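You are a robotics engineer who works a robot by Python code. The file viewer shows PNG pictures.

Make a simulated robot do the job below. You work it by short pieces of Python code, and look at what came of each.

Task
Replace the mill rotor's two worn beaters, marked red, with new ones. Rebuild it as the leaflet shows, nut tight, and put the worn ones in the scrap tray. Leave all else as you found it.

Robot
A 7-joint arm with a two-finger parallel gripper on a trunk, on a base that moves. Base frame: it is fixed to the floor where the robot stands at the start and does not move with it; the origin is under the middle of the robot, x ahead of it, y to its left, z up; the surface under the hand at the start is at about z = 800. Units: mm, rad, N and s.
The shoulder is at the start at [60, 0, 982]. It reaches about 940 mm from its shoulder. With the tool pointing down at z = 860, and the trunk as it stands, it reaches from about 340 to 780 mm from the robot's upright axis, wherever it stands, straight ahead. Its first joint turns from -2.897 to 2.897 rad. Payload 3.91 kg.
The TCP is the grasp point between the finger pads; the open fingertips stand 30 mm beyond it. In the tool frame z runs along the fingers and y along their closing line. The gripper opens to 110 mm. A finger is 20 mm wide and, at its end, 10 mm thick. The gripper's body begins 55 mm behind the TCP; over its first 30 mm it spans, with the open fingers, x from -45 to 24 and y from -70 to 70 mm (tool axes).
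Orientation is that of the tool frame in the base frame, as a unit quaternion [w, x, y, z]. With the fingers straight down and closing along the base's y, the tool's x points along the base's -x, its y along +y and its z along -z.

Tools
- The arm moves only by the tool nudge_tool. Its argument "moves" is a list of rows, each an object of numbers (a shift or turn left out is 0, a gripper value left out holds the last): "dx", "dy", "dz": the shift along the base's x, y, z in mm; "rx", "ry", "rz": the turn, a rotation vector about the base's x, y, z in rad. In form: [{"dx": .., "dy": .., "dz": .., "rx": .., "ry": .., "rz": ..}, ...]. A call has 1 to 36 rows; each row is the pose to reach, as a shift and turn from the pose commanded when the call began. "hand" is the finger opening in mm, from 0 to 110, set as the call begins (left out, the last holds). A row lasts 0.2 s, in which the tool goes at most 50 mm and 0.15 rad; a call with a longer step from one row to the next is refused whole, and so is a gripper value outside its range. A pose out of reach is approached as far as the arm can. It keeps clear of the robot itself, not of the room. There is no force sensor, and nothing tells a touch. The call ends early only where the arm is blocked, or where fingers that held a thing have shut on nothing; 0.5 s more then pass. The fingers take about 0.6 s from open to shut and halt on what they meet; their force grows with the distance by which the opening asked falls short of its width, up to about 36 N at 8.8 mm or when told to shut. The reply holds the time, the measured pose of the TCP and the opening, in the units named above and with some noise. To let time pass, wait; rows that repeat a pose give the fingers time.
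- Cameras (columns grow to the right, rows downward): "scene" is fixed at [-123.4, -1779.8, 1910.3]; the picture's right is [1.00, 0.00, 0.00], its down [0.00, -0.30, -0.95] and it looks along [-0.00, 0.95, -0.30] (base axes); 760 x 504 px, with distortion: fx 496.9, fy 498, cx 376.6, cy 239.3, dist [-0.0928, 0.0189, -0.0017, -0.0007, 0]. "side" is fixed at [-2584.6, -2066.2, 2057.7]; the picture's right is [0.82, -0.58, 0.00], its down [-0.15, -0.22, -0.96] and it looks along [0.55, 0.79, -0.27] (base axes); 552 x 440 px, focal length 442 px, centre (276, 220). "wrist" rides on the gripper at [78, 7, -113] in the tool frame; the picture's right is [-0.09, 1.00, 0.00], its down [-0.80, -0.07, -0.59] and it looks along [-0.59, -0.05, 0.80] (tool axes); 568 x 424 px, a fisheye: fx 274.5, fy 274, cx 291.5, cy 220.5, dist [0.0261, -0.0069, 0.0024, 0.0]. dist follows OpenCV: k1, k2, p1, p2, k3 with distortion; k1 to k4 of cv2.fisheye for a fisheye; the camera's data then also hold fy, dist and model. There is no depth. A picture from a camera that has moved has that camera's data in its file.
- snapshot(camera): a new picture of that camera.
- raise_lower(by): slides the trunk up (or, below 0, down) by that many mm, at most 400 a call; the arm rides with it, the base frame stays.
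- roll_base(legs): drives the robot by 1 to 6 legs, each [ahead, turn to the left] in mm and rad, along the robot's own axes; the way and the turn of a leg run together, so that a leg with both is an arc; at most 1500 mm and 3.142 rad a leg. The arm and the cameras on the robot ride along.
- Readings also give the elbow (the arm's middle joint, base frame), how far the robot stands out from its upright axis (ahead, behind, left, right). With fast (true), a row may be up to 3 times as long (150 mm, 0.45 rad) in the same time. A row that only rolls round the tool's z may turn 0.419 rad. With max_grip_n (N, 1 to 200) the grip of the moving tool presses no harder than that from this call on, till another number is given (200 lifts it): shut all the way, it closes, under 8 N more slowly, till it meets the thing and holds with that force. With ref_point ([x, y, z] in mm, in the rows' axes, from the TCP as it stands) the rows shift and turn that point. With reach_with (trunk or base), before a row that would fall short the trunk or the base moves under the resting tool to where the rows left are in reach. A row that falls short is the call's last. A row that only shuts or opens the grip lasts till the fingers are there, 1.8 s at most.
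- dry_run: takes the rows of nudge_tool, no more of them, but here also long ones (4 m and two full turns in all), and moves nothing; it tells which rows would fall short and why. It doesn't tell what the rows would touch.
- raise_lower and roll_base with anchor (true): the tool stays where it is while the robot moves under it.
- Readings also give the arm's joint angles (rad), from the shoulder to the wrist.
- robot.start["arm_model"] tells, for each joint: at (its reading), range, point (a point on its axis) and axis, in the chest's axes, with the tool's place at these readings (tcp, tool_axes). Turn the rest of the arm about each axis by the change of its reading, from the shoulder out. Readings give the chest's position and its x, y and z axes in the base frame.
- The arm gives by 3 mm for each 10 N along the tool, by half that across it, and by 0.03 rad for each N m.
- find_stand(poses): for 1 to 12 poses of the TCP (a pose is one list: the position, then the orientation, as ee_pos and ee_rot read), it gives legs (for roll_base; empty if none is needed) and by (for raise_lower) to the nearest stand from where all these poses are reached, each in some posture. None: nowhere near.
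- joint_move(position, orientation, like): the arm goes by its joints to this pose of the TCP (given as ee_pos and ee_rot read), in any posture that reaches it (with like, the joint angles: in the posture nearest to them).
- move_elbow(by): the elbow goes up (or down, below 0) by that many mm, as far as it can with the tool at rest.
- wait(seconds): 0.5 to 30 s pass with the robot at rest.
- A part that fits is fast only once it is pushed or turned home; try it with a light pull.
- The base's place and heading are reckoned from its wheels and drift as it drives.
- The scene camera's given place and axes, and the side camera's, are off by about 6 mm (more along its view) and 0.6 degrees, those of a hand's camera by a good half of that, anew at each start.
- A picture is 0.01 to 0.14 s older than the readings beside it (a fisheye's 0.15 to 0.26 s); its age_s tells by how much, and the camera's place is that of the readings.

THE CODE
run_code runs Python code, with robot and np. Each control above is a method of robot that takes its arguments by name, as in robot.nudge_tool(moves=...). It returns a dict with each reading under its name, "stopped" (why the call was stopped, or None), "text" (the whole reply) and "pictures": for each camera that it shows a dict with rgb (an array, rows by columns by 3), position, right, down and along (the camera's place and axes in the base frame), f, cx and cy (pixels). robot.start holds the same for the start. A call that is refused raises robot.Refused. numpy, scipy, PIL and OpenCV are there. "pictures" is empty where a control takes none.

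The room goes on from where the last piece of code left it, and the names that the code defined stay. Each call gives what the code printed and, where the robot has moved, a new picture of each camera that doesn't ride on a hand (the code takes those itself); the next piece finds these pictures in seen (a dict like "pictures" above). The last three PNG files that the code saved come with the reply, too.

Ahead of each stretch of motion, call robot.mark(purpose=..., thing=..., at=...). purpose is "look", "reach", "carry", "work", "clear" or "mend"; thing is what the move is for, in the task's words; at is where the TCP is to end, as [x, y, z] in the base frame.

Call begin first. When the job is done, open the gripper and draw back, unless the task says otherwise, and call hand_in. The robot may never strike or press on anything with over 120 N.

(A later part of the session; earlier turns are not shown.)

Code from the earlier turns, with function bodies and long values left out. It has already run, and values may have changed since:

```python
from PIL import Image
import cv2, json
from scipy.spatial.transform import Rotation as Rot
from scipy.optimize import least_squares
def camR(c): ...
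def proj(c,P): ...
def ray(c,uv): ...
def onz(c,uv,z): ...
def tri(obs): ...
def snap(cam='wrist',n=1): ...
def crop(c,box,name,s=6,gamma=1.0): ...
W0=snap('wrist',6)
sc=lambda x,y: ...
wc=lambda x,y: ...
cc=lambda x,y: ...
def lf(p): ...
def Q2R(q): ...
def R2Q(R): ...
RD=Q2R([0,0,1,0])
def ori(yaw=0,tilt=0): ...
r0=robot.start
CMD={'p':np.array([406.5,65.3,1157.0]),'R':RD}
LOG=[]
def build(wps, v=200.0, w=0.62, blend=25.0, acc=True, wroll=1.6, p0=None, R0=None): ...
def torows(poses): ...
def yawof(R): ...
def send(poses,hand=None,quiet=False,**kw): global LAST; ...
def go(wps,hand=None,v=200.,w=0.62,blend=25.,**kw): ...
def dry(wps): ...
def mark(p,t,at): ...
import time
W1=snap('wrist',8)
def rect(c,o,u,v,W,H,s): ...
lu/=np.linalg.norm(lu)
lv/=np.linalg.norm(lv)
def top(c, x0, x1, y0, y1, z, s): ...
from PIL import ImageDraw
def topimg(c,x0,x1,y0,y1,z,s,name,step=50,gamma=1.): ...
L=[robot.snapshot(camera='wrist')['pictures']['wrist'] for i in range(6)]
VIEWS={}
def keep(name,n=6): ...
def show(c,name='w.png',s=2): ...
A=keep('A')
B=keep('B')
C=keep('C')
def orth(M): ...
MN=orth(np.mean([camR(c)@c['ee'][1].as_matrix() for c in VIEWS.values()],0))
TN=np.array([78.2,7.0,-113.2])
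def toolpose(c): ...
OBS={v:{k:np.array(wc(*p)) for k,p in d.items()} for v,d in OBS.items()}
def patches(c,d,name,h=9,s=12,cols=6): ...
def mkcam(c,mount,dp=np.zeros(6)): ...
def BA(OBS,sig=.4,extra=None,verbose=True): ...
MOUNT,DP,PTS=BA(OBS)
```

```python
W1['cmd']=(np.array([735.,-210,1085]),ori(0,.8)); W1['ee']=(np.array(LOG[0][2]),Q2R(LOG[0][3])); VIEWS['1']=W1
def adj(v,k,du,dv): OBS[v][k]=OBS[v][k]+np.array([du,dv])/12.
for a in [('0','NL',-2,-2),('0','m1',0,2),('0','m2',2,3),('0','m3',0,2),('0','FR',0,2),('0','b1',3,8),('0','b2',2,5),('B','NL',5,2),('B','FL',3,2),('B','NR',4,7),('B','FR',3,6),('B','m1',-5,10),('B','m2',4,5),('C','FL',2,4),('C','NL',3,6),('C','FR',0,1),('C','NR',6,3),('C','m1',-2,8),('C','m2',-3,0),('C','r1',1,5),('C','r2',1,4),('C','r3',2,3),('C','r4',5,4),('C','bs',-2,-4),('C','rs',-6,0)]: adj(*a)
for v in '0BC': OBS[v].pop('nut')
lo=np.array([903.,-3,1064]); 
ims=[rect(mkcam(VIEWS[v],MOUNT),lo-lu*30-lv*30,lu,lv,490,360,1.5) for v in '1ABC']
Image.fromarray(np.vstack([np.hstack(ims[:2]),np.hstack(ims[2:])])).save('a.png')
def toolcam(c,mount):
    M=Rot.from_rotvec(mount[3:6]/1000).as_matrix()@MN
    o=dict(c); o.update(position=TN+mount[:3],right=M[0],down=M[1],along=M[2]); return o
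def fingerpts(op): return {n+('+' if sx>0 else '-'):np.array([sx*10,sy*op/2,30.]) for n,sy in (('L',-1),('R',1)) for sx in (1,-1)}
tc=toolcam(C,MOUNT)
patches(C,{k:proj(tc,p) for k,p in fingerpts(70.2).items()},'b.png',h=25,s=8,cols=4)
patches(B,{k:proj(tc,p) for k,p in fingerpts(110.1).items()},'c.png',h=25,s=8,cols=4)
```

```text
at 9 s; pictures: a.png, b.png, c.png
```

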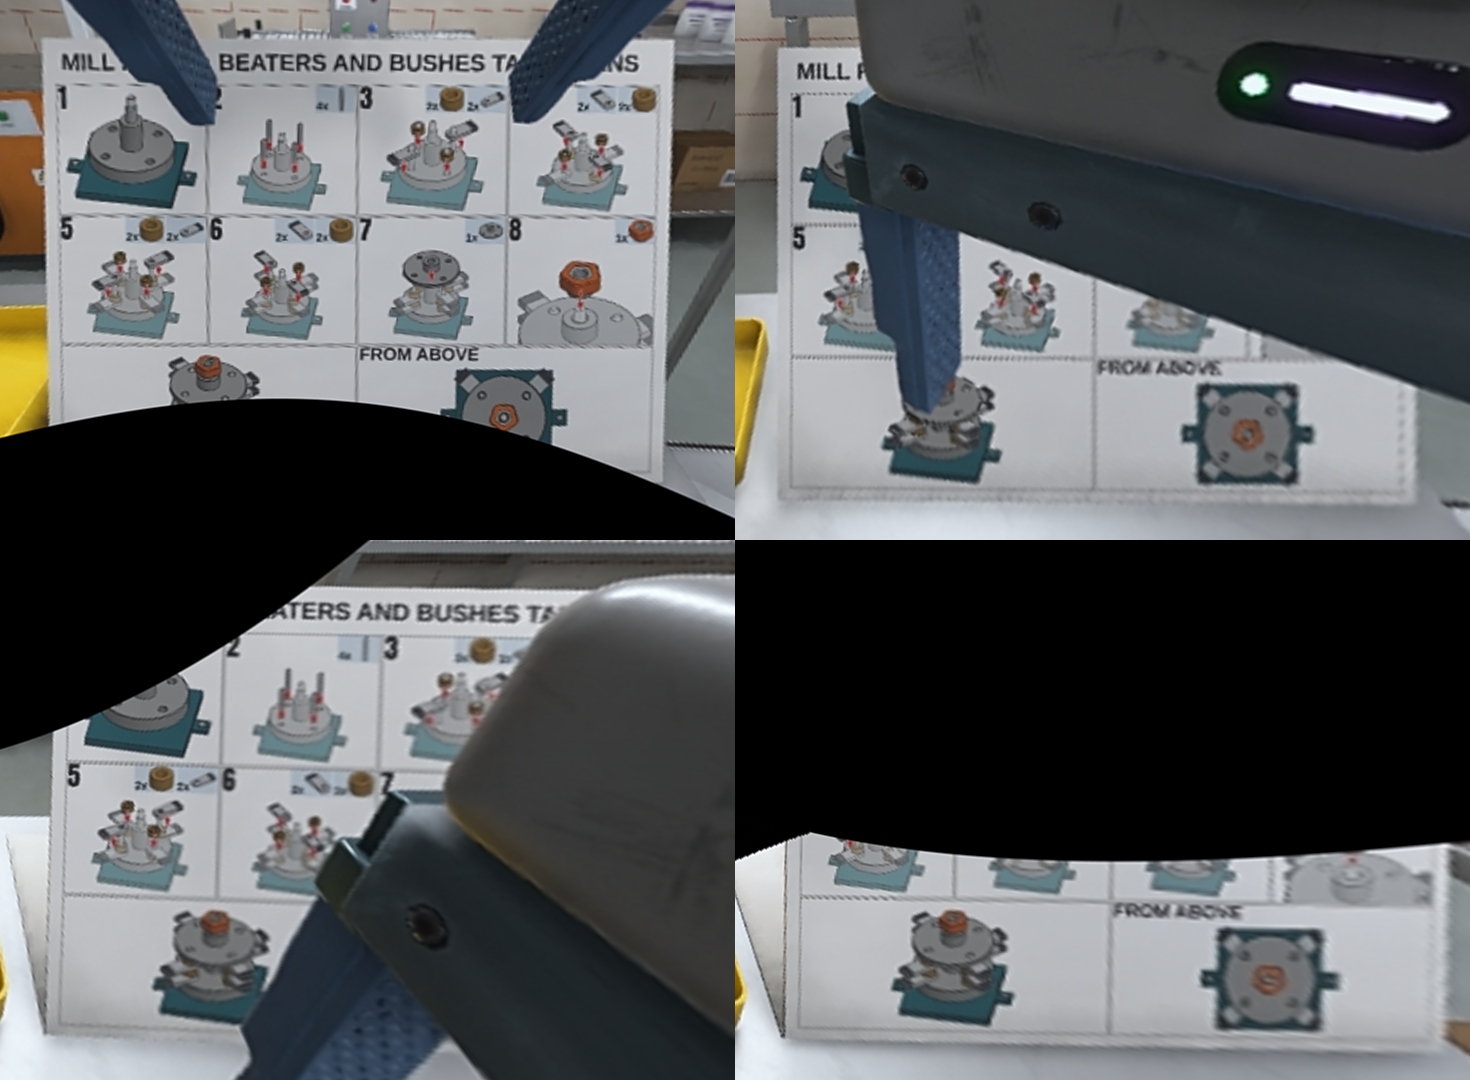

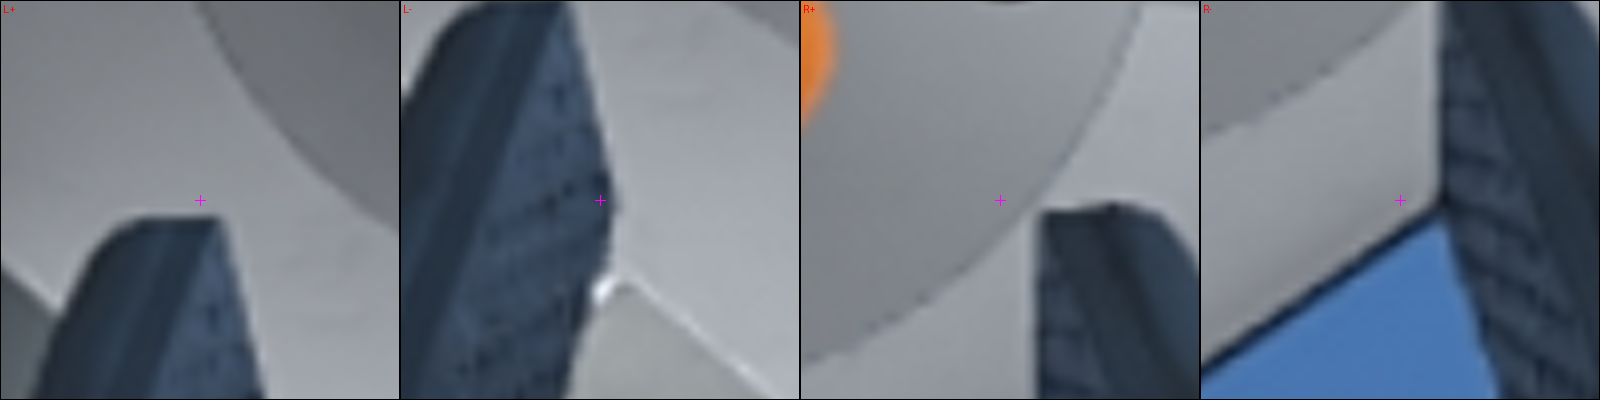

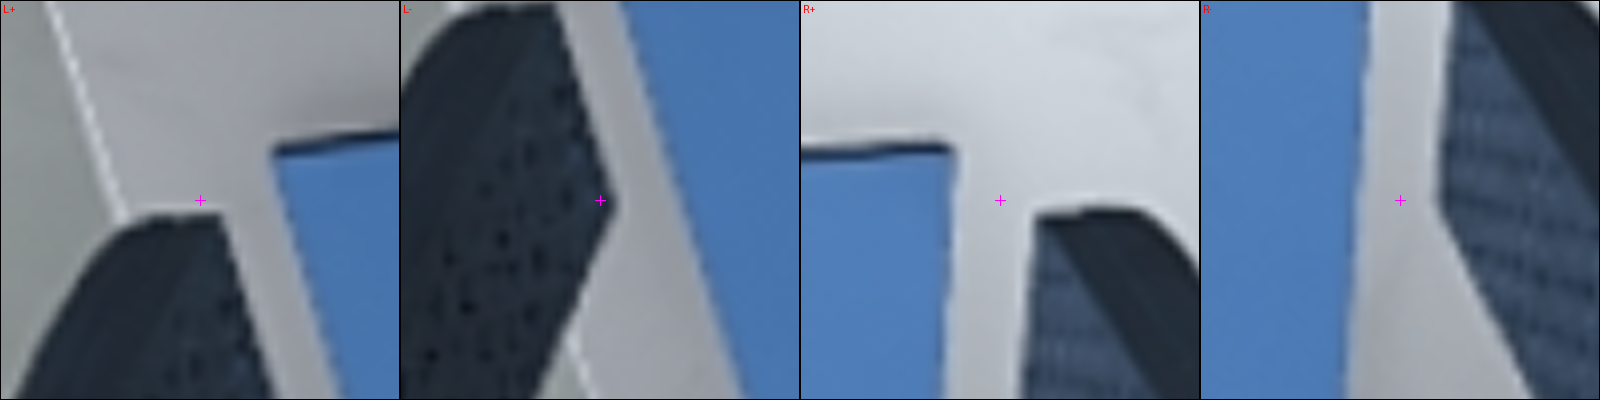

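```python
FOBS=[]
for op,offs in ((70.2,[(22,16),(15,4),(35,10),(39,2)]),(110.1,[(21,13),(18,5),(34,13),(38,5)])):
    for (k,p),o_ in zip(fingerpts(op).items(),offs): FOBS.append((op,np.sign(p[0]),np.sign(p[1]),proj(tc,p)+np.array(o_)/8))
# leaflet features, picked in view 1 / view C rectified pictures
LP={'L5':('1',(66,230),'1AB'),'L5b':('1',(151,230),'1B'),'L6':('1',(215,230),'1B'),'L3':('1',(363,98),'1B'),'Lbase6':('1',(280,322),'1AC'),'Lbase7':('1',(432,322),'1AC'),'Lbase5':('1',(130,322),'1BC'),
    'LFROM':('1',(380,355),'1AC'),'LABOVE':('1',(460,355),'1AC'),'Ltop':('1',(503,385),'1AC'),'Lnut':('1',(208,372),'1BC'),'LMILL':('1',(84,63),'1A'),'L2':('1',(281,175),'1B'),'LAND':('1',(365,63),'1B'),'Lfin':('C',(945-735,1005-540),'CA'),'Lc':('C',(1268-735,980-540),'CA')}
plane=[lo-lu*30-lv*30,lu.copy(),lv.copy()]
LUV={k:proj(mkcam(VIEWS[v],MOUNT),plane[0]+lu*p[0]/1.5+lv*p[1]/1.5) for k,(v,p,_) in LP.items()}
def onplane(c,uv,o,n):
    v=ray(c,uv); p=np.asarray(c['position']); return p+v*((o-p)@n)/(v@n)
def match(cr,c,P,u,v,h=13,srch=22,s=3):
    T=cv2.GaussianBlur(rect(cr,P-u*h-v*h,u,v,2*h,2*h,s),(0,0),s*.7).astype(np.float32); H=h+srch
    I=cv2.GaussianBlur(rect(c,P-u*H-v*H,u,v,2*H,2*H,s),(0,0),s*.5).astype(np.float32)
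    m=cv2.matchTemplate(I,T,cv2.TM_CCOEFF_NORMED); j,i=np.unravel_index(m.argmax(),m.shape)
    if not(0<i<m.shape[1]-1 and 0<j<m.shape[0]-1): return None,0
    di=.5*(m[j,i-1]-m[j,i+1])/(m[j,i-1]-2*m[j,i]+m[j,i+1]); dj=.5*(m[j-1,i]-m[j+1,i])/(m[j-1,i]-2*m[j,i]+m[j+1,i])
    return proj(c,P+u*((i+di)/s-srch)+v*((j+dj)/s-srch)),m[j,i]
def mkcam(c,mount,dp=np.zeros(6)):
    if 'tpose' not in c: c['tpose']=toolpose(c)
    p,R=c['tpose']; p=p+dp[:3]; R=Rot.from_rotvec(dp[3:]/1000)*R
    M=Rot.from_rotvec(mount[3:6]/1000).as_matrix()@MN@R.as_matrix().T
    o=dict(c); o.update(position=p+R.apply(TN+mount[:3]),right=M[0],down=M[1],along=M[2],tp=p,tR=R)
    o['f']=274.5*(1+mount[6]/1000); o['fy']=274.0*(1+mount[6]/1000)
    if len(mount)>7: o['cx']=291.5+mount[7]; o['cy']=220.5+mount[8]
    return o
def toolcam(c,mount):
    o=dict(c); o['tpose']=(np.zeros(3),Rot.identity()); return mkcam(o,mount)
NM=12
def BA(OBS,sig=.35,sp=.5,sr=1.5,sf=1.,sc_=.5,verbose=2,extra=None):
    vs=list(OBS); ks=sorted({k for v in vs for k in OBS[v]}); ks=[k for k in ks if sum(k in OBS[v] for v in vs)>1]
    P0=np.array([tri([(VIEWS[v],OBS[v][k]) for v in vs if k in OBS[v]])[0] for k in ks])
    idx={v:[ks.index(k) for k in ks if k in OBS[v]] for v in vs}; uv={v:np.array([OBS[v][k] for k in ks if k in OBS[v]]) for v in vs}
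    def un(x): return x[:NM],x[NM:NM+6*len(vs)].reshape(-1,6),x[NM+6*len(vs):].reshape(-1,3)
    def fres(m): return (proj(toolcam(C,m),np.array([[sx*(10+m[9]),sy*(op/2+m[10]),30+m[11]] for op,sx,sy,_ in FOBS]))-np.array([a[3] for a in FOBS]))
    def f(x):
        m,dp,P=un(x); out=[m/np.array([3,3,4,8,8,8,sf,sc_,sc_,1,1,.5]),(dp[:,:3]/sp).ravel(),(dp[:,3:]/sr).ravel(),fres(m).ravel()/.4]
        for i,v in enumerate(vs): out.append(((proj(mkcam(VIEWS[v],m,dp[i]),P[idx[v]])-uv[v])/sig).ravel())
        if extra: out.append(extra(m,dict(zip(ks,P))))
        return np.concatenate(out)
    res=least_squares(f,np.r_[np.zeros(NM+6*len(vs)),P0.ravel()],loss='soft_l1',f_scale=2.)
    m,dp,P=un(res.x); sd=np.sqrt(np.diag(np.linalg.inv(res.jac.T@res.jac)))
    if verbose:
        print('mount',m,'\n sd',sd[:NM],'cost',res.cost,len(res.fun)-len(res.x)); print('finger res',fres(m).ravel())
        for i,v in enumerate(vs):
            e=proj(mkcam(VIEWS[v],m,dp[i]),P[idx[v]])-uv[v]; print(v,dp[i],'rms',np.sqrt((e**2).mean()).round(2),{ks[j]:e_.round(1).tolist() for j,e_ in zip(idx[v],e) if np.abs(e_).max()>.7})
    if verbose>1:
        for k,p,s_ in zip(ks,P,un(sd)[2]):
            if k[0]!='L': print(k,p,s_)
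    return m,dict(zip(vs,dp)),dict(zip(ks,P))
def level(m,P):
    o=[]
    for g in (['m1','m2','m3'],['r1','r2','r3','r4'],['NL','NR','FL','FR'],['b1','b2']):
        z=np.array([P[k][2] for k in g]); o+=list((z-z.mean())/.3)
    return np.array(o)
OBS['1']={}; DP['1']=np.zeros(6); MOUNT=np.r_[MOUNT,np.zeros(5)]
for it in range(2):
    o_,u_,v_=plane; n_=np.cross(u_,v_)
    for k,(v,p,vs) in LP.items():
        cr=mkcam(VIEWS[v],MOUNT,DP[v]); P=onplane(cr,LUV[k],o_,n_); OBS[v][k]=LUV[k]
        for v2 in vs:
            if v2!=v:
                uv,sc2=match(cr,mkcam(VIEWS[v2],MOUNT,DP[v2]),P,u_,v_,srch=25 if it==0 else 6)
                if sc2>.75: OBS[v2][k]=uv
                else: OBS[v2].pop(k,None); print('drop',k,v2,sc2)
    MOUNT,DP,PTS=BA(OBS,verbose=it*2,extra=level)
    Q=np.array([p for k,p in PTS.items() if k[0]=='L']); c0=Q.mean(0); n_=np.linalg.svd(Q-c0)[2][2]; print('plane res',((Q-c0)@n_))
    u_=np.cross([0,0,1],n_); u_*=np.sign(u_@lu)/np.linalg.norm(u_); v_=np.cross(n_,u_); v_*=np.sign(v_@lv); plane=[c0,u_,v_]
print('--- free intrinsics'); _=BA(OBS,verbose=2,extra=level,sf=20,sc_=5)
```

```text
drop Lbase6 C 0
plane res [ 0.01  0.24 -1.39 -0.12  0.33  0.02  0.4   0.86 -0.45  0.09  2.15 -1.5  -0.48 -0.53  1.03 -0.65]
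drop Lbase6 C 0.6898234
mount [ 5.67 -0.1  -3.78 -0.91 -7.76 -9.63 -1.05 -0.45  0.22 -0.25  1.37 -0.55] 
 sd [0.69 0.37 0.97 2.75 2.62 1.54 1.12 0.55 0.49 0.12 0.28 0.6 ] cost 105.58102739918363 88
finger res [-0.45 -0.27  0.06  0.13  0.52  0.25 -0.25  0.01 -0.    0.06 -0.04  0.01 -0.18 -0.1  -0.81 -0.36]
0 [-0.59  1.71  0.02  0.19  1.44 -1.33] rms 0.29 {'m1': [0.9, -0.3]}
A [ 0.99 -0.35  0.19  0.51 -8.07 -1.3 ] rms 0.18 {}
B [ 0.53 -3.79 -0.25 -1.51  2.79 17.02] rms 0.26 {'m1': [0.0, 0.9]}
C [ 0.33  0.07 -0.11  0.22 -0.69  3.2 ] rms 0.14 {}
1 [-5.02  0.4   0.15  4.26  1.35 -1.07] rms 0.15 {}
FL [577.07 112.29 904.31] [0.49 0.62 1.18]
FR [576.94  46.55 904.4 ] [0.46 0.6  1.18]
NL [511.48 112.31 904.28] [0.5  0.62 1.17]
NR [511.27  46.47 904.35] [0.46 0.63 1.17]
b1 [ 457.75 -356.51  821.04] [1.13 2.37 2.73]
b2 [ 572.61 -360.54  821.1 ] [1.32 2.38 2.75]
bs [543.95 161.78 803.66] [0.64 0.81 2.07]
m1 [415.48 -71.19 806.52] [0.77 1.   1.65]
m2 [663.66 -71.43 806.48] [0.84 0.66 1.63]
m3 [ 419.23 -429.93  806.51] [1.34 1.99 1.66]
r1 [452.18 273.05 813.39] [0.84 1.15 1.78]
r2 [452.1  313.33 813.35] [0.9  1.31 1.78]
r3 [452.19 354.36 813.27] [0.97 1.49 1.79]
r4 [452.18 395.69 813.2 ] [1.07 1.7  1.8 ]
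rs [452.74 239.59 799.23] [0.82 1.07 1.97]
plane res [ 0.07  0.47 -1.65 -0.37  0.12 -0.11  0.57  0.67 -0.51  0.25  2.51 -1.25 -0.62  0.09  0.71 -0.94]
--- free intrinsics
mount [ 4.19 -0.54 -1.38  1.87  5.7  -7.87 -9.05 -4.63  0.95 -0.34  0.99 -0.5 ] 
 sd [0.84 0.38 1.27 5.04 5.98 1.59 2.95 1.74 1.41 0.12 0.31 0.58] cost 97.01761531577716 88
finger res [-0.29 -0.36  0.19  0.02  0.48  0.3  -0.36  0.09 -0.09 -0.02 -0.14 -0.1   0.04 -0.01 -0.68 -0.23]
0 [-0.42  1.31 -0.22  1.04  1.41 -1.48] rms 0.32 {'m1': [0.9, -0.3]}
A [ 1.41 -0.47  0.47  0.01 -7.24 -0.85] rms 0.2 {}
B [ 0.21 -3.33 -0.22 -1.87  2.7  16.34] rms 0.26 {'m1': [0.1, 0.9]}
C [ 0.37  0.35 -0.28  1.58  0.12  1.78] rms 0.13 {}
1 [-4.68  0.27  0.29  2.3   1.24 -0.54] rms 0.14 {}
FL [577.01 112.38 904.07] [0.49 0.63 1.17]
FR [576.76  46.84 904.15] [0.47 0.61 1.17]
NL [511.55 112.5  904.01] [0.49 0.63 1.16]
NR [511.25  46.79 904.08] [0.46 0.63 1.16]
b1 [ 457.22 -357.95  819.81] [1.15 2.52 2.92]
b2 [ 573.01 -362.16  819.87] [1.31 2.53 2.93]
bs [544.19 162.32 802.47] [0.64 0.84 2.1 ]
m1 [415.16 -71.04 805.72] [0.8  0.98 1.69]
m2 [664.1  -71.17 805.71] [0.86 0.67 1.67]
m3 [ 418.1  -431.49  805.72] [1.4  2.24 1.71]
r1 [452.02 274.99 810.78] [0.87 1.3  2.06]
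r2 [452.11 315.78 810.72] [0.91 1.51 2.06]
r3 [452.36 357.42 810.61] [0.98 1.76 2.07]
r4 [452.59 399.44 810.53] [1.11 2.04 2.08]
rs [452.72 240.92 797.49] [0.82 1.15 2.07]
at 9 s; pictures: none, as the robot has not moved
```

```python
C2=snap('wrist',6)
print(C2['position'],C['position'],C2['age_s'])
def shift(a,b,box):
    g=lambda c: cv2.cvtColor(c['rgb'],cv2.COLOR_RGB2GRAY).astype(np.float32)[box[1]:box[3],box[0]:box[2]]
    M=np.eye(2,3,dtype=np.float32); cc_,M=cv2.findTransformECC(g(a),g(b),M,cv2.MOTION_TRANSLATION); return M[:,2],cc_
for box in [(200,20,390,170),(60,10,170,90),(480,90,560,160)]: print(shift(C,C2,box))
W1b=dict(W1); W1b['rgb']=np.mean([l['rgb'] for l in L],0).astype(np.uint8)
for box in [(150,20,450,160)]: print(shift(W1,W1b,box))
rr=robot.snapshot(camera='wrist'); print(rr['taken'],rr['text'])
```

```text
[ 587.7  133.7 1128.9] [ 587.7  133.7 1128.9] 0.248
(array([-0., -0.], dtype=float32), 0.9999897608565688)
(array([-0.,  0.], dtype=float32), 0.9999866850896748)
(array([-0., -0.], dtype=float32), 0.999989485461495)
(array([-0., -0.], dtype=float32), 0.999986723298132)
 taken
at 9 s; pictures: none, as the robot has not moved
```

```python
LAST=robot.wait(seconds=.5); print(LAST['text'])
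C2=keep('C2')
for box in [(200,20,390,170),(60,10,170,90),(480,90,560,160)]: print(shift(C,C2,box))
```

```text
time: 9.2
ee_pos: [535.5, 74.4, 1014.8]
ee_rot: [0.001, 0.891, 0.454, 0.001]
opening: 70.2
joint angles: [-0.543, 0.332, -0.487, 1.709, 0.168, 1.141, 2.208]
elbow: [201.4, 65.0, 1332.3]
trunk travel left (down, up): [-427.0, 183.0]
robot x, y, heading: [-3.5, -1.2, 0.005]
stands out: [612.0, 250.0, 258.0, 258.0]
chest position: [-0.2, -0.4, 982.8]
chest axes: [[1.0, 0.0, 0.0], [0.0, 1.0, -0.0001], [0.0, 0.0001, 1.0]]
C2 cam - cmd-cam: [0.04 1.56 1.2 ]  in tool from ee: [  78.44    7.34 -114.4 ]
(array([1.34, 0.97], dtype=float32), 0.9853021974721633)
(array([-0.48,  4.15], dtype=float32), 0.9816905963200843)
(array([ 2.15, -2.73], dtype=float32), 0.9947979505149585)
at 9 s; pictures: scene, side
```

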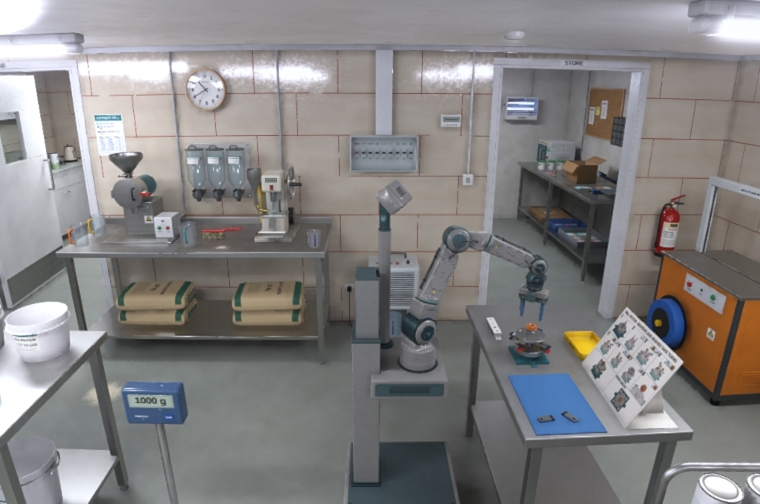

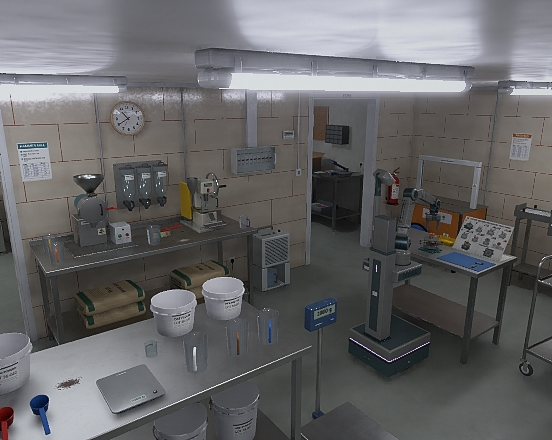

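```python
def keep(name,n=6,wait=True):
    global LAST
    if wait: LAST=robot.wait(seconds=.5)
    c=snap('wrist',n); c['cmd']=(CMD['p'].copy(),CMD['R']); c['ee']=(np.array(LAST['ee_pos']),Q2R(LAST['ee_rot'])); c['open']=LAST['opening']; c['q']=LAST['joint angles']; c['chest']=LAST['chest position']
    VIEWS[name]=c
    R=Rot.from_matrix(orth(camR(c)).T@MN); pc=c['position']-R.apply(TN)
    print(name,'cmd',CMD['p'],'ee-cmd',c['ee'][0]-CMD['p'],'camtcp-cmd',pc-CMD['p'],'rot',((R*CMD['R'].inv()).as_rotvec()*1000).round(1),'open',c['open'])
    return c
OBS['C2']={}
for k,uv in OBS['C'].items():
    if k=='r4': continue
    u_,v_=(plane[1],plane[2]) if k[0]=='L' else (np.array([1.,0,0]),np.array([0,1.,0]))
    cr=mkcam(C,MOUNT,DP['C']); P=onplane(cr,uv,PTS[k],np.cross(u_,v_))
    uv2,s_=match(cr,mkcam(C2,MOUNT,DP['C']),P,u_,v_,h=13 if k[0]=='L' else 7,srch=14)
    if s_>.85: OBS['C2'][k]=uv2
    else: print('drop',k,s_)
LAG={}
for a,b in zip('01AB','1ABC'):
    pa,Ra=VIEWS[a]['cmd']; pb,Rb=VIEWS[b]['cmd']; LAG[b]=np.r_[pa-pb,(Ra*Rb.inv()).as_rotvec()*1000]
def BA(OBS,sig=.35,sp=.5,sr=1.5,sf=1.,sc_=.5,verbose=2,extra=None):
    vs=list(OBS); ks=sorted({k for v in vs for k in OBS[v]}); ks=[k for k in ks if sum(k in OBS[v] for v in vs)>1]
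    P0=np.array([tri([(mkcam(VIEWS[v],MOUNT,DP.get(v,np.zeros(6))),OBS[v][k]) for v in vs if k in OBS[v]])[0] for k in ks])
    idx={v:[ks.index(k) for k in ks if k in OBS[v]] for v in vs}; uv={v:np.array([OBS[v][k] for k in ks if k in OBS[v]]) for v in vs}
    Wt={}
    for v in vs:
        Cv=np.diag(np.array([sp]*3+[sr]*3)**2)
        if v in LAG: Cv=Cv*6+np.outer(LAG[v],LAG[v])*.03**2
        Wt[v]=np.linalg.cholesky(np.linalg.inv(Cv)).T
    def un(x): return x[:NM],x[NM:NM+6*len(vs)].reshape(-1,6),x[NM+6*len(vs):].reshape(-1,3)
    def fres(m): return (proj(toolcam(C,m),np.array([[sx*(10+m[9]),sy*(op/2+m[10]),30+m[11]] for op,sx,sy,_ in FOBS]))-np.array([a[3] for a in FOBS]))
    def f(x):
        m,dp,P=un(x); out=[m/np.array([3,3,4,8,8,8,sf,sc_,sc_,1,1,.5]),fres(m).ravel()/.4]
        for i,v in enumerate(vs): out+=[Wt[v]@dp[i],((proj(mkcam(VIEWS[v],m,dp[i]),P[idx[v]])-uv[v])/sig).ravel()]
        if extra: out.append(extra(m,dict(zip(ks,P))))
        return np.concatenate(out)
    res=least_squares(f,np.r_[MOUNT,np.concatenate([DP.get(v,np.zeros(6)) for v in vs]),P0.ravel()],loss='soft_l1',f_scale=2.,max_nfev=25)
    m,dp,P=un(res.x); sd=np.sqrt(np.diag(np.linalg.inv(res.jac.T@res.jac)))
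    if verbose:
        print('mount',m,'\n sd',sd[:NM],'cost',res.cost,len(res.fun)-len(res.x)); print('finger res',fres(m).ravel())
        for i,v in enumerate(vs):
            e=proj(mkcam(VIEWS[v],m,dp[i]),P[idx[v]])-uv[v]; print(v,dp[i],'rms',np.sqrt((e**2).mean()).round(2),{ks[j]:e_.round(1).tolist() for j,e_ in zip(idx[v],e) if np.abs(e_).max()>.7})
    if verbose>1:
        for k,p,s_ in zip(ks,P,un(sd)[2]):
            if k[0]!='L': print(k,p,s_)
    return m,dict(zip(vs,dp)),dict(zip(ks,P))
MOUNT,DP,PTS=BA(OBS,extra=level)
def cam(v): return mkcam(VIEWS[v],MOUNT,DP.get(v,np.zeros(6)))
AX=np.mean([PTS[k] for k in ['NL','NR','FL','FR']],0); print(AX)
def multi(vs,cx,cy,h,z,s,name,step=10,gamma=1.,fn=None):
    ims=[]
    for i,v in enumerate(vs):
        zz=z[i] if np.ndim(z) else z
        im=topimg(cam(v),cx-h,cx+h,cy-h,cy+h,zz,s,None,step,gamma); d=ImageDraw.Draw(im); d.text((30,20),'%s z=%g'%(v,zz),fill=(255,255,0))
        if fn: fn(d,lambda x,y:((cy+h-y)*s,(cx+h-x)*s))
        ims.append(np.array(im))
    Image.fromarray(np.hstack(ims)).save(name)
multi(['0','B','C2'],545,78,32,947,8,'a.png')
```

```text
drop NL 0.8434666
drop Lbase7 0.45872638
mount [ 3.52  0.31 -0.9  -6.05 -5.47 -7.77  0.05 -0.11 -0.08 -0.46  0.49 -0.04] 
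 sd [0.72 0.33 1.   2.76 2.41 1.53 0.96 0.49 0.48 0.12 0.3  0.49] cost 18.733546993198328 122
finger res [-0.07 -0.36  0.39  0.05  0.29  0.36 -0.42  0.14 -0.17 -0.02 -0.25 -0.06  0.27 -0.   -0.32 -0.24]
0 [ 0.06  0.27  0.17  0.16 -0.29  1.82] rms 0.17 {}
A [  2.05   0.2    0.76   1.01 -10.6    7.6 ] rms 0.09 {}
B [ 1.62 -4.73  1.13 -5.84  1.99 35.32] rms 0.1 {}
C [ 0.66 -2.47  1.23  0.51 -0.81 20.85] rms 0.11 {}
1 [-5.16  3.04  1.25 -0.86 11.95 -0.6 ] rms 0.05 {}
C2 [-0.03 -0.28 -0.43 -0.07 -0.34 -1.18] rms 0.07 {}
FL [575.82 109.9  904.4 ] [0.52 0.54 1.16]
FR [576.76  44.79 904.41] [0.52 0.52 1.16]
NL [510.79 108.88 904.44] [0.49 0.55 1.15]
NR [511.71  43.72 904.39] [0.45 0.51 1.14]
b1 [ 461.45 -360.86  816.41] [1.16 2.94 3.02]
b2 [ 576.93 -363.84  816.45] [1.49 2.92 3.04]
bs [542.12 158.76 806.25] [0.58 0.74 2.05]
m1 [417.31 -75.49 804.05] [0.71 0.91 1.83]
m2 [665.22 -72.04 803.92] [1.02 0.82 1.81]
m3 [ 423.39 -433.07  803.94] [1.37 2.49 1.85]
r1 [450.86 265.52 820.14] [0.73 1.11 1.61]
r2 [450.26 304.94 820.15] [0.79 1.29 1.61]
r3 [449.77 344.91 820.14] [0.86 1.48 1.62]
r4 [449.17 385.15 820.12] [0.96 1.7  1.63]
rs [451.49 233.62 804.06] [0.75 1.02 1.85]
[543.77  76.82 904.41]
at 9 s; pictures: a.png
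```

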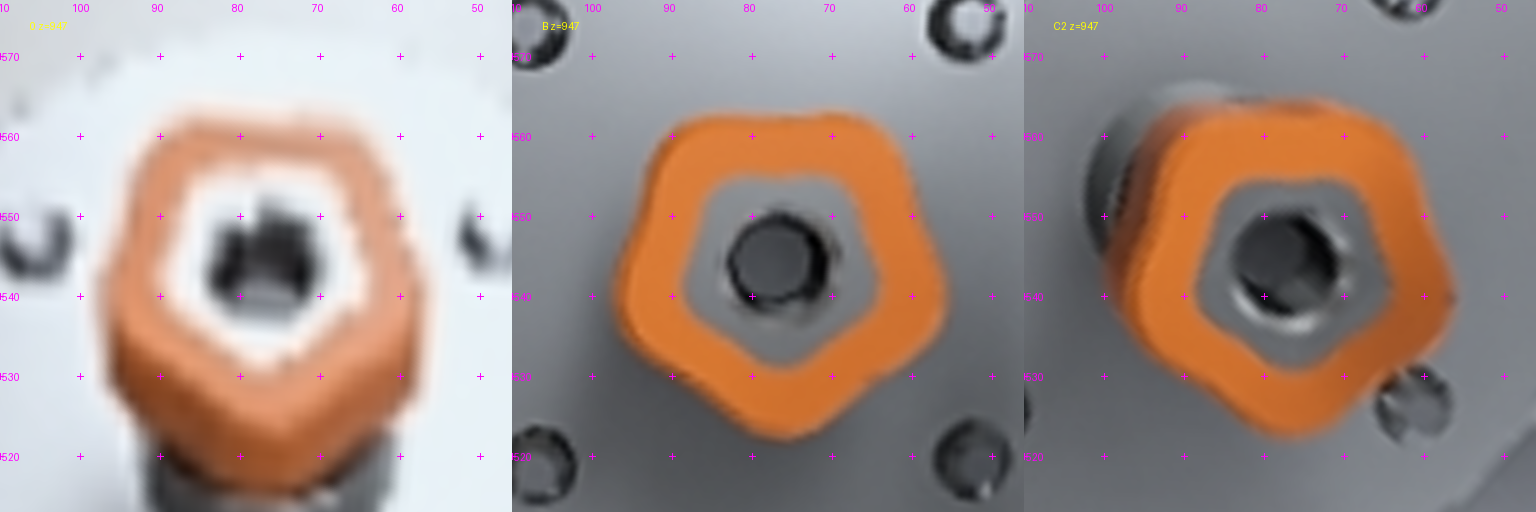

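```python
AXY=np.array([543.8,76.8])
def nutpose(yaw,z,off=1.35,ax=None):
    R=ori(yaw); a=AXY if ax is None else ax
    return np.r_[a,z]+R.apply([0,off,0]),R
Y0=np.radians(-125.5)
p,R=nutpose(Y0,958.5)
mark('reach','nut',p)
go([(p+[0,0,28],R),(p,R,70)],v=100,hand=58)
D=keep('D'); show(D,'a.png')
multi(['C2','D'],545,78,36,947.5,9,'b.png')
```

```text
t 10.8 pos [543.0, 76.5, 958.1] err [-1.9   0.48 -0.4 ] rot err(mrad) [-1. -3.  0.] open 58.3 j7 2.168
D cmd [544.9   76.02 958.5 ] ee-cmd [-1.9   0.58 -0.3 ] camtcp-cmd [0.38 0.97 0.27] rot [-1.5 -2.3 -1.2] open 58.3
at 11 s; pictures: scene, side, a.png, b.png
```

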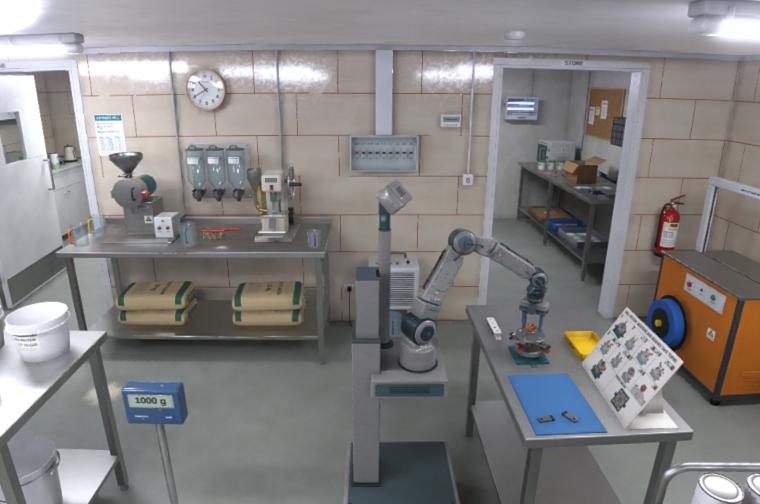

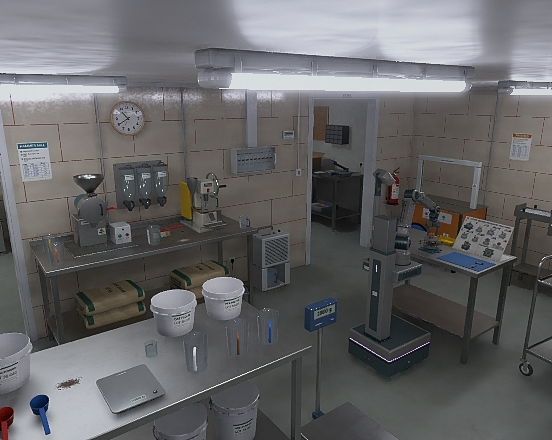

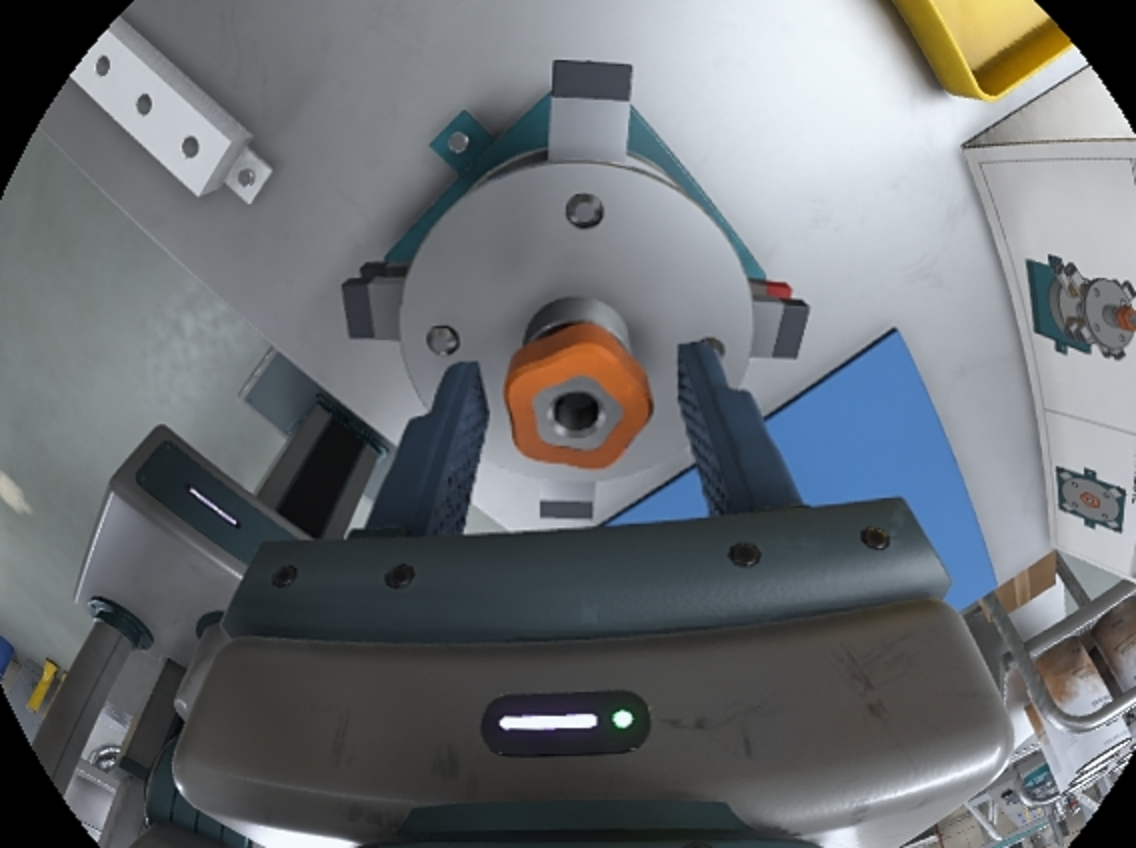

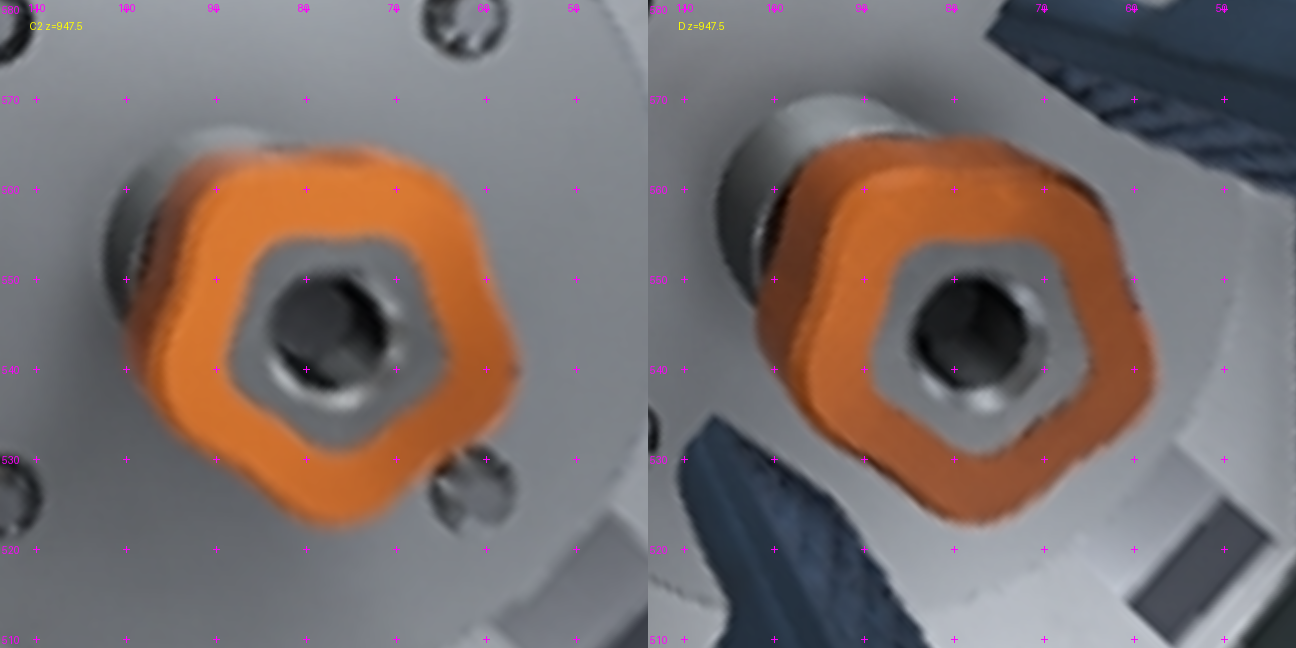

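```python
GONE=set()
def localize(v,thr=.86,srch=6,verbose=True):
    c=mkcam(VIEWS[v],MOUNT); ob={}
    for k,P in PTS.items():
        if k in GONE: continue
        uv=proj(c,P)
        if not(8<uv[0]<560 and 8<uv[1]<262) or np.hypot(uv[0]-291.5,uv[1]-220.5)>305: continue
        d=c['position']-P; dist=np.linalg.norm(d); cand=[]
        for v2 in OBS:
            if v2!=v and k in OBS[v2] and v2 in REFS:
                d2=VIEWS[v2]['position']-P; n2=np.linalg.norm(d2); cand.append((np.arccos(min(1,d@d2/dist/n2))+.5*abs(np.log(n2/dist)),v2))
        if not cand: continue
        v2=min(cand)[1]; cr=cam(v2)
        u_,v_=(plane[1],plane[2]) if k[0]=='L' else (np.array([1.,0,0]),np.array([0,1.,0]))
        P2=onplane(cr,OBS[v2][k],P,np.cross(u_,v_))
        uv2,s_=match(cr,c,P2,u_,v_,h=13 if k[0]=='L' else 8,srch=srch)
        if s_>thr: ob[k]=uv2
    if len(ob)<2: print('few features',list(ob)); return
    ks=list(ob); P=np.array([PTS[k] for k in ks]); U=np.array([ob[k] for k in ks])
    f=lambda x:np.r_[x[:3]/.9,x[3:]/1.5,((proj(mkcam(VIEWS[v],MOUNT,x),P)-U)/.3).ravel()]
    x=least_squares(f,np.zeros(6),loss='cauchy',f_scale=2.).x
    e=np.linalg.norm(proj(mkcam(VIEWS[v],MOUNT,x),P)-U,axis=1)
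    OBS[v]={k:ob[k] for k,e_ in zip(ks,e) if e_<1.5}; DP[v]=x; cv=cam(v)
    if verbose: print(' loc',v,'dp',x,'vis-cmd',cv['tp']-cv['cmd'][0],'rot',((cv['tR']*cv['cmd'][1].inv()).as_rotvec()*1000).round(1),{k:round(float(e_),1) for k,e_ in zip(ks,e)})
REFS={'0','1','A','B','C','C2'}
localize('D')
def grip(op=0,force=200):
    return send([(CMD['p'],CMD['R'])],hand=op,max_grip_n=force)
def twist(y0,y1,z0,z1,w=1.3,off=1.35,ax=None,ta=.6,hand=None):
    T=abs(y1-y0)/w; ta=min(ta,T); n=int(np.ceil((T+ta)/.2)); tot=n*.2; k=1/(tot-ta); poses=[]
    for j in range(1,n+1):
        t=j*.2; s=k*t*t/(2*ta) if t<ta else (1-k*(tot-t)**2/(2*ta) if t>tot-ta else k*(t-ta/2))
        poses.append(nutpose(y0+(y1-y0)*s,z0+(z1-z0)*s,off,ax))
    try: return send(poses,hand)
    except robot.Refused as e:
        print('refused:',e); return send(poses,hand,fast=True)
grip(0)
Y1=Y0+np.radians(288)
mark('work','nut',nutpose(Y1,960.5)[0])
twist(Y0,Y1,958.5,960.5,w=1.1)
E=keep('E'); localize('E'); show(E,'a.png'); print(LAST['text'])
multi(['D','E'],545,78,36,[947.5,949.5],9,'b.png')
```

```text
loc D dp [ 0.6  -0.49  0.74  0.08 -0.32 -1.15] vis-cmd [-0.13  0.29  0.71] rot [-1.1 -2.8 -1.6] {'FL': 0.4, 'Lc': 0.1, 'Lfin': 0.4, 'Ltop': 0.3, 'NL': 0.4, 'bs': 0.2, 'm2': 0.4, 'r1': 0.2, 'r2': 0.0, 'rs': 0.1}
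t 12.3 pos [543.9, 77.4, 957.8] err [-1.    1.38 -0.7 ] rot err(mrad) [-1.  2.  0.] open 38.9 j7 2.166
t 17.8 pos [545.2, 77.0, 960.6] err [1.81 1.49 0.1 ] rot err(mrad) [2. 2. 4.] open 38.9 j7 -2.473
E cmd [543.39  75.51 960.5 ] ee-cmd [1.81 1.49 0.1 ] camtcp-cmd [ 0.69  1.5  -0.42] rot [0.7 0.9 4.9] open 38.9
 loc E dp [-1.14 -0.35 -0.85  0.18  0.13 -1.65] vis-cmd [ 0.05  1.12 -0.98] rot [1.7 1.4 5. ] {'FR': 0.1, 'm1': 0.4, 'r1': 0.1, 'r2': 0.0}
time: 18.3
ee_pos: [545.2, 77.0, 960.6]
ee_rot: [-0.001, 0.989, -0.148, -0.001]
opening: 38.9
joint angles: [0.264, 0.421, 0.541, 1.765, -0.246, 1.025, -2.477]
elbow: [246.5, -29.3, 1316.1]
trunk travel left (down, up): [-427.0, 183.0]
robot x, y, heading: [-3.5, -1.2, 0.005]
stands out: [643.0, 250.0, 258.0, 258.0]
chest position: [-0.0, -0.0, 982.8]
chest axes: [[1.0, 0.0002, -0.0003], [-0.0002, 1.0, -0.0005], [0.0003, 0.0005, 1.0]]
at 18 s; pictures: scene, side, a.png, b.png
```

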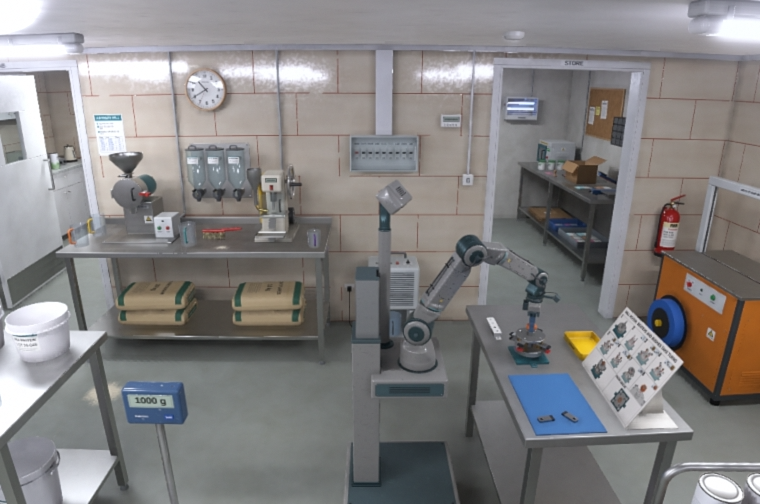

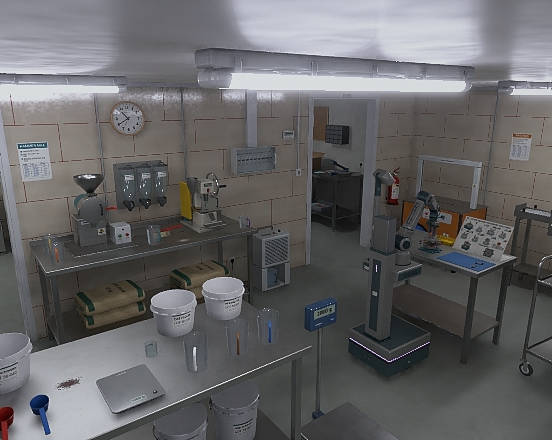

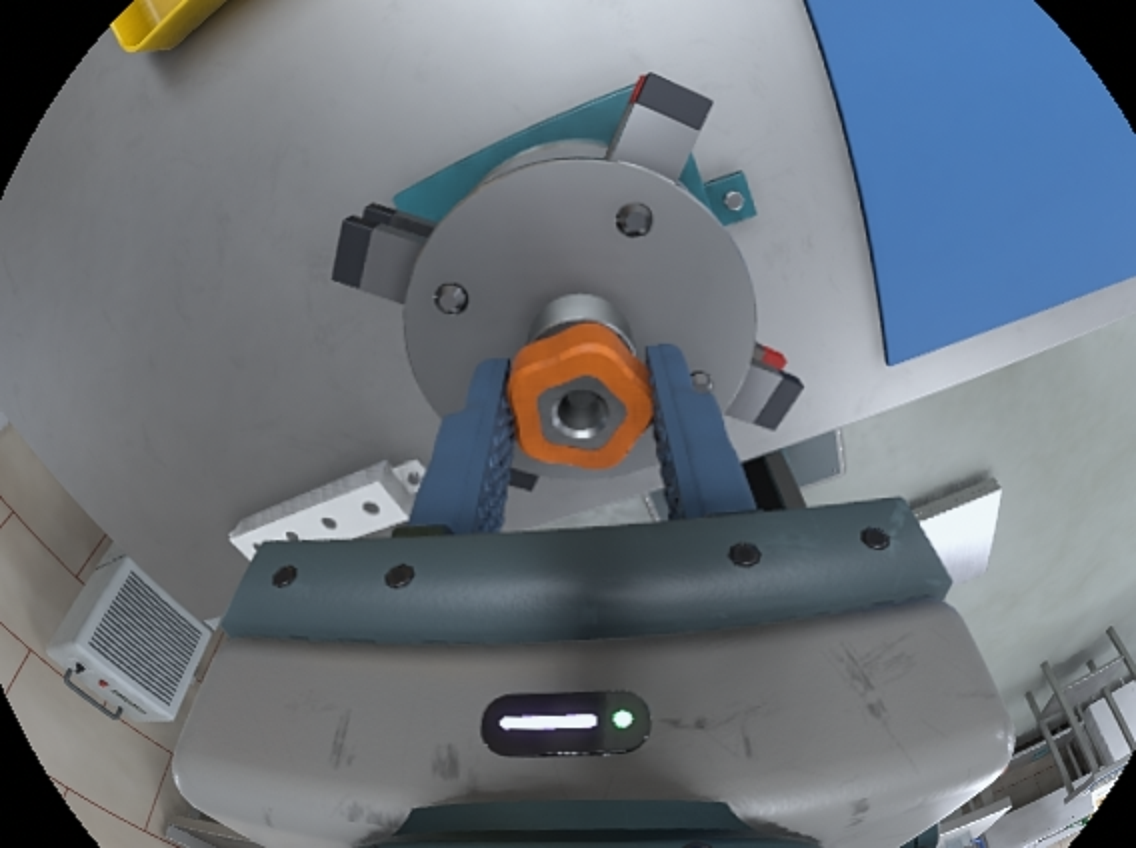

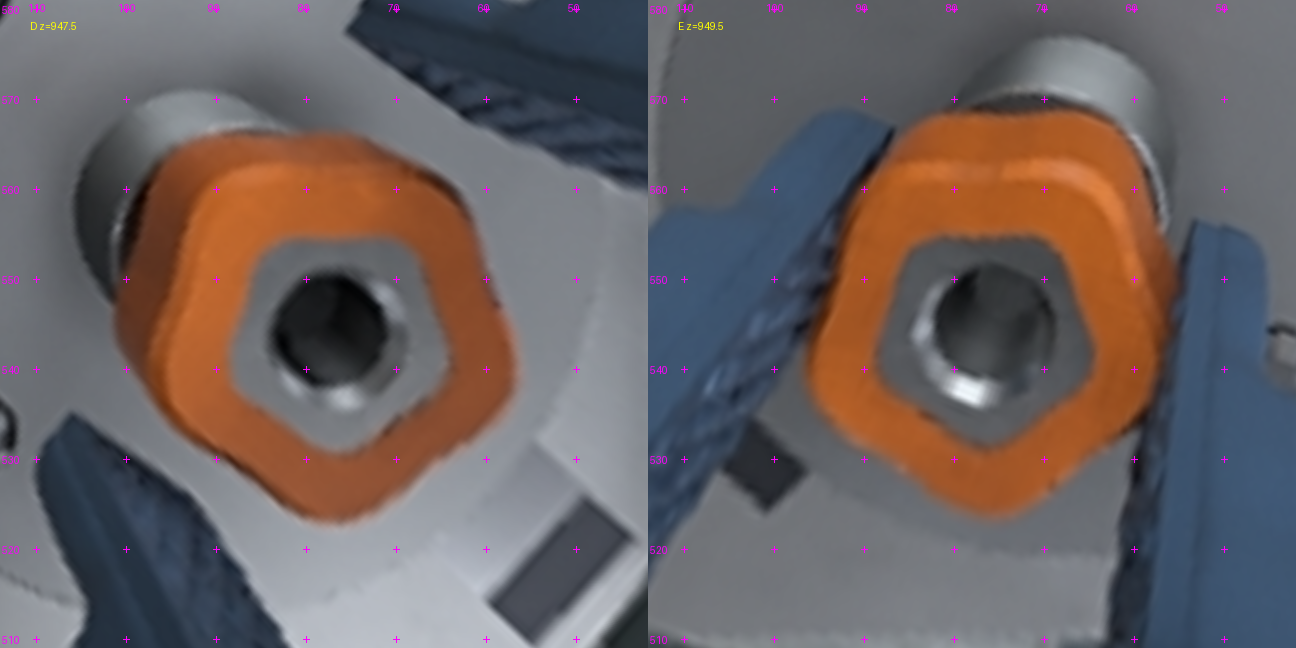

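```python
from scipy.ndimage import map_coordinates, gaussian_filter1d
def samp(c,P):
    uv=proj(c,P); return np.stack([map_coordinates(c['rgb'][...,k].astype(float),[uv[...,1],uv[...,0]],order=1,mode='nearest') for k in range(3)],-1)
def edges(c,P,N,rng=2.5,step=.1,sm=.4,minG=4,chan=None,sign=0):
    # P points, N in-plane normals: offset of the strongest colour edge along N
    t=np.arange(-rng-1,rng+1.001,step); S=samp(c,P[:,None,:]+t[None,:,None]*N[:,None,:])
    g=gaussian_filter1d(S,sm/step,axis=1,order=1)/step
    if chan is not None: G=g@np.asarray(chan,float); G=np.abs(G) if sign==0 else G*sign
    else: G=np.linalg.norm(g,axis=2)/1.73
    m=np.abs(t)<=rng; G=G[:,m]; t=t[m]; j=G.argmax(1); gm=G.max(1); uv=proj(c,P)
    ok=(gm>minG)&(j>0)&(j<len(t)-1)&(uv[:,1]>3)&(uv[:,1]<255)&(uv[:,0]>3)&(uv[:,0]<564)
    return P+t[j][:,None]*N,ok,gm
def circfit(c,cx,cy,z,r,a0=0,a1=360,fixr=False,rng=2.5,n=120,its=2,**kw):
    for it in range(its):
        a=np.radians(np.linspace(a0,a1,n,endpoint=False)); N=np.c_[np.cos(a),np.sin(a),0*a]
        Q,ok,g=edges(c,np.array([cx,cy,z])+r*N,N,rng if it==0 else min(rng,1.),**kw); Q=Q[ok]
        f=lambda x:np.hypot(Q[:,0]-x[0],Q[:,1]-x[1])-(r if fixr else x[2])
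        res=least_squares(f,[cx,cy,r],loss='soft_l1',f_scale=.3); res=least_squares(f,res.x,loss='cauchy',f_scale=.2); cx,cy=res.x[:2]
        if not fixr: r=res.x[2]
    return np.array([cx,cy,r,np.median(np.abs(res.fun)),(np.abs(res.fun)<.3).sum()])
for v in ['0','B','C2','D','E']:
    c=cam(v); f=circfit(c,543.8,76.8,904.4,62.); print(v,f,'dz if R=62:',(c['position'][2]-904.4)*(62/f[2]-1),'tcp',c['tp'])
print([ (l[2]) for l in LOG[-3:]])
r=robot.dry_run(moves=torows([nutpose(Y1+a,960.5) for a in (.3,.63,.95,1.26)])); print(r['text'])
```

```text
0 [543.04  76.01  61.71   0.28  39.  ] dz if R=62: 1.731510872084451 tcp [ 406.29   65.52 1156.78]
B [543.47  76.45  61.54   0.22  67.  ] dz if R=62: 1.9629807490676323 tcp [ 553.06   14.61 1051.51]
C2 [543.37  76.86  61.55   0.18  77.  ] dz if R=62: 1.6600678915301557 tcp [ 535.8    74.05 1014.95]
D [543.58  76.87  61.45   0.24  55.  ] dz if R=62: 1.508423425301866 tcp [544.77  76.3  959.21]
E [543.73  76.49  61.33   0.18  67.  ] dz if R=62: 1.8449077705191324 tcp [543.45  76.64 959.52]
[[543.0, 76.5, 958.1], [543.9, 77.4, 957.8], [545.2, 77.0, 960.6]]
every row is in reach
at 18 s; pictures: scene, side
```

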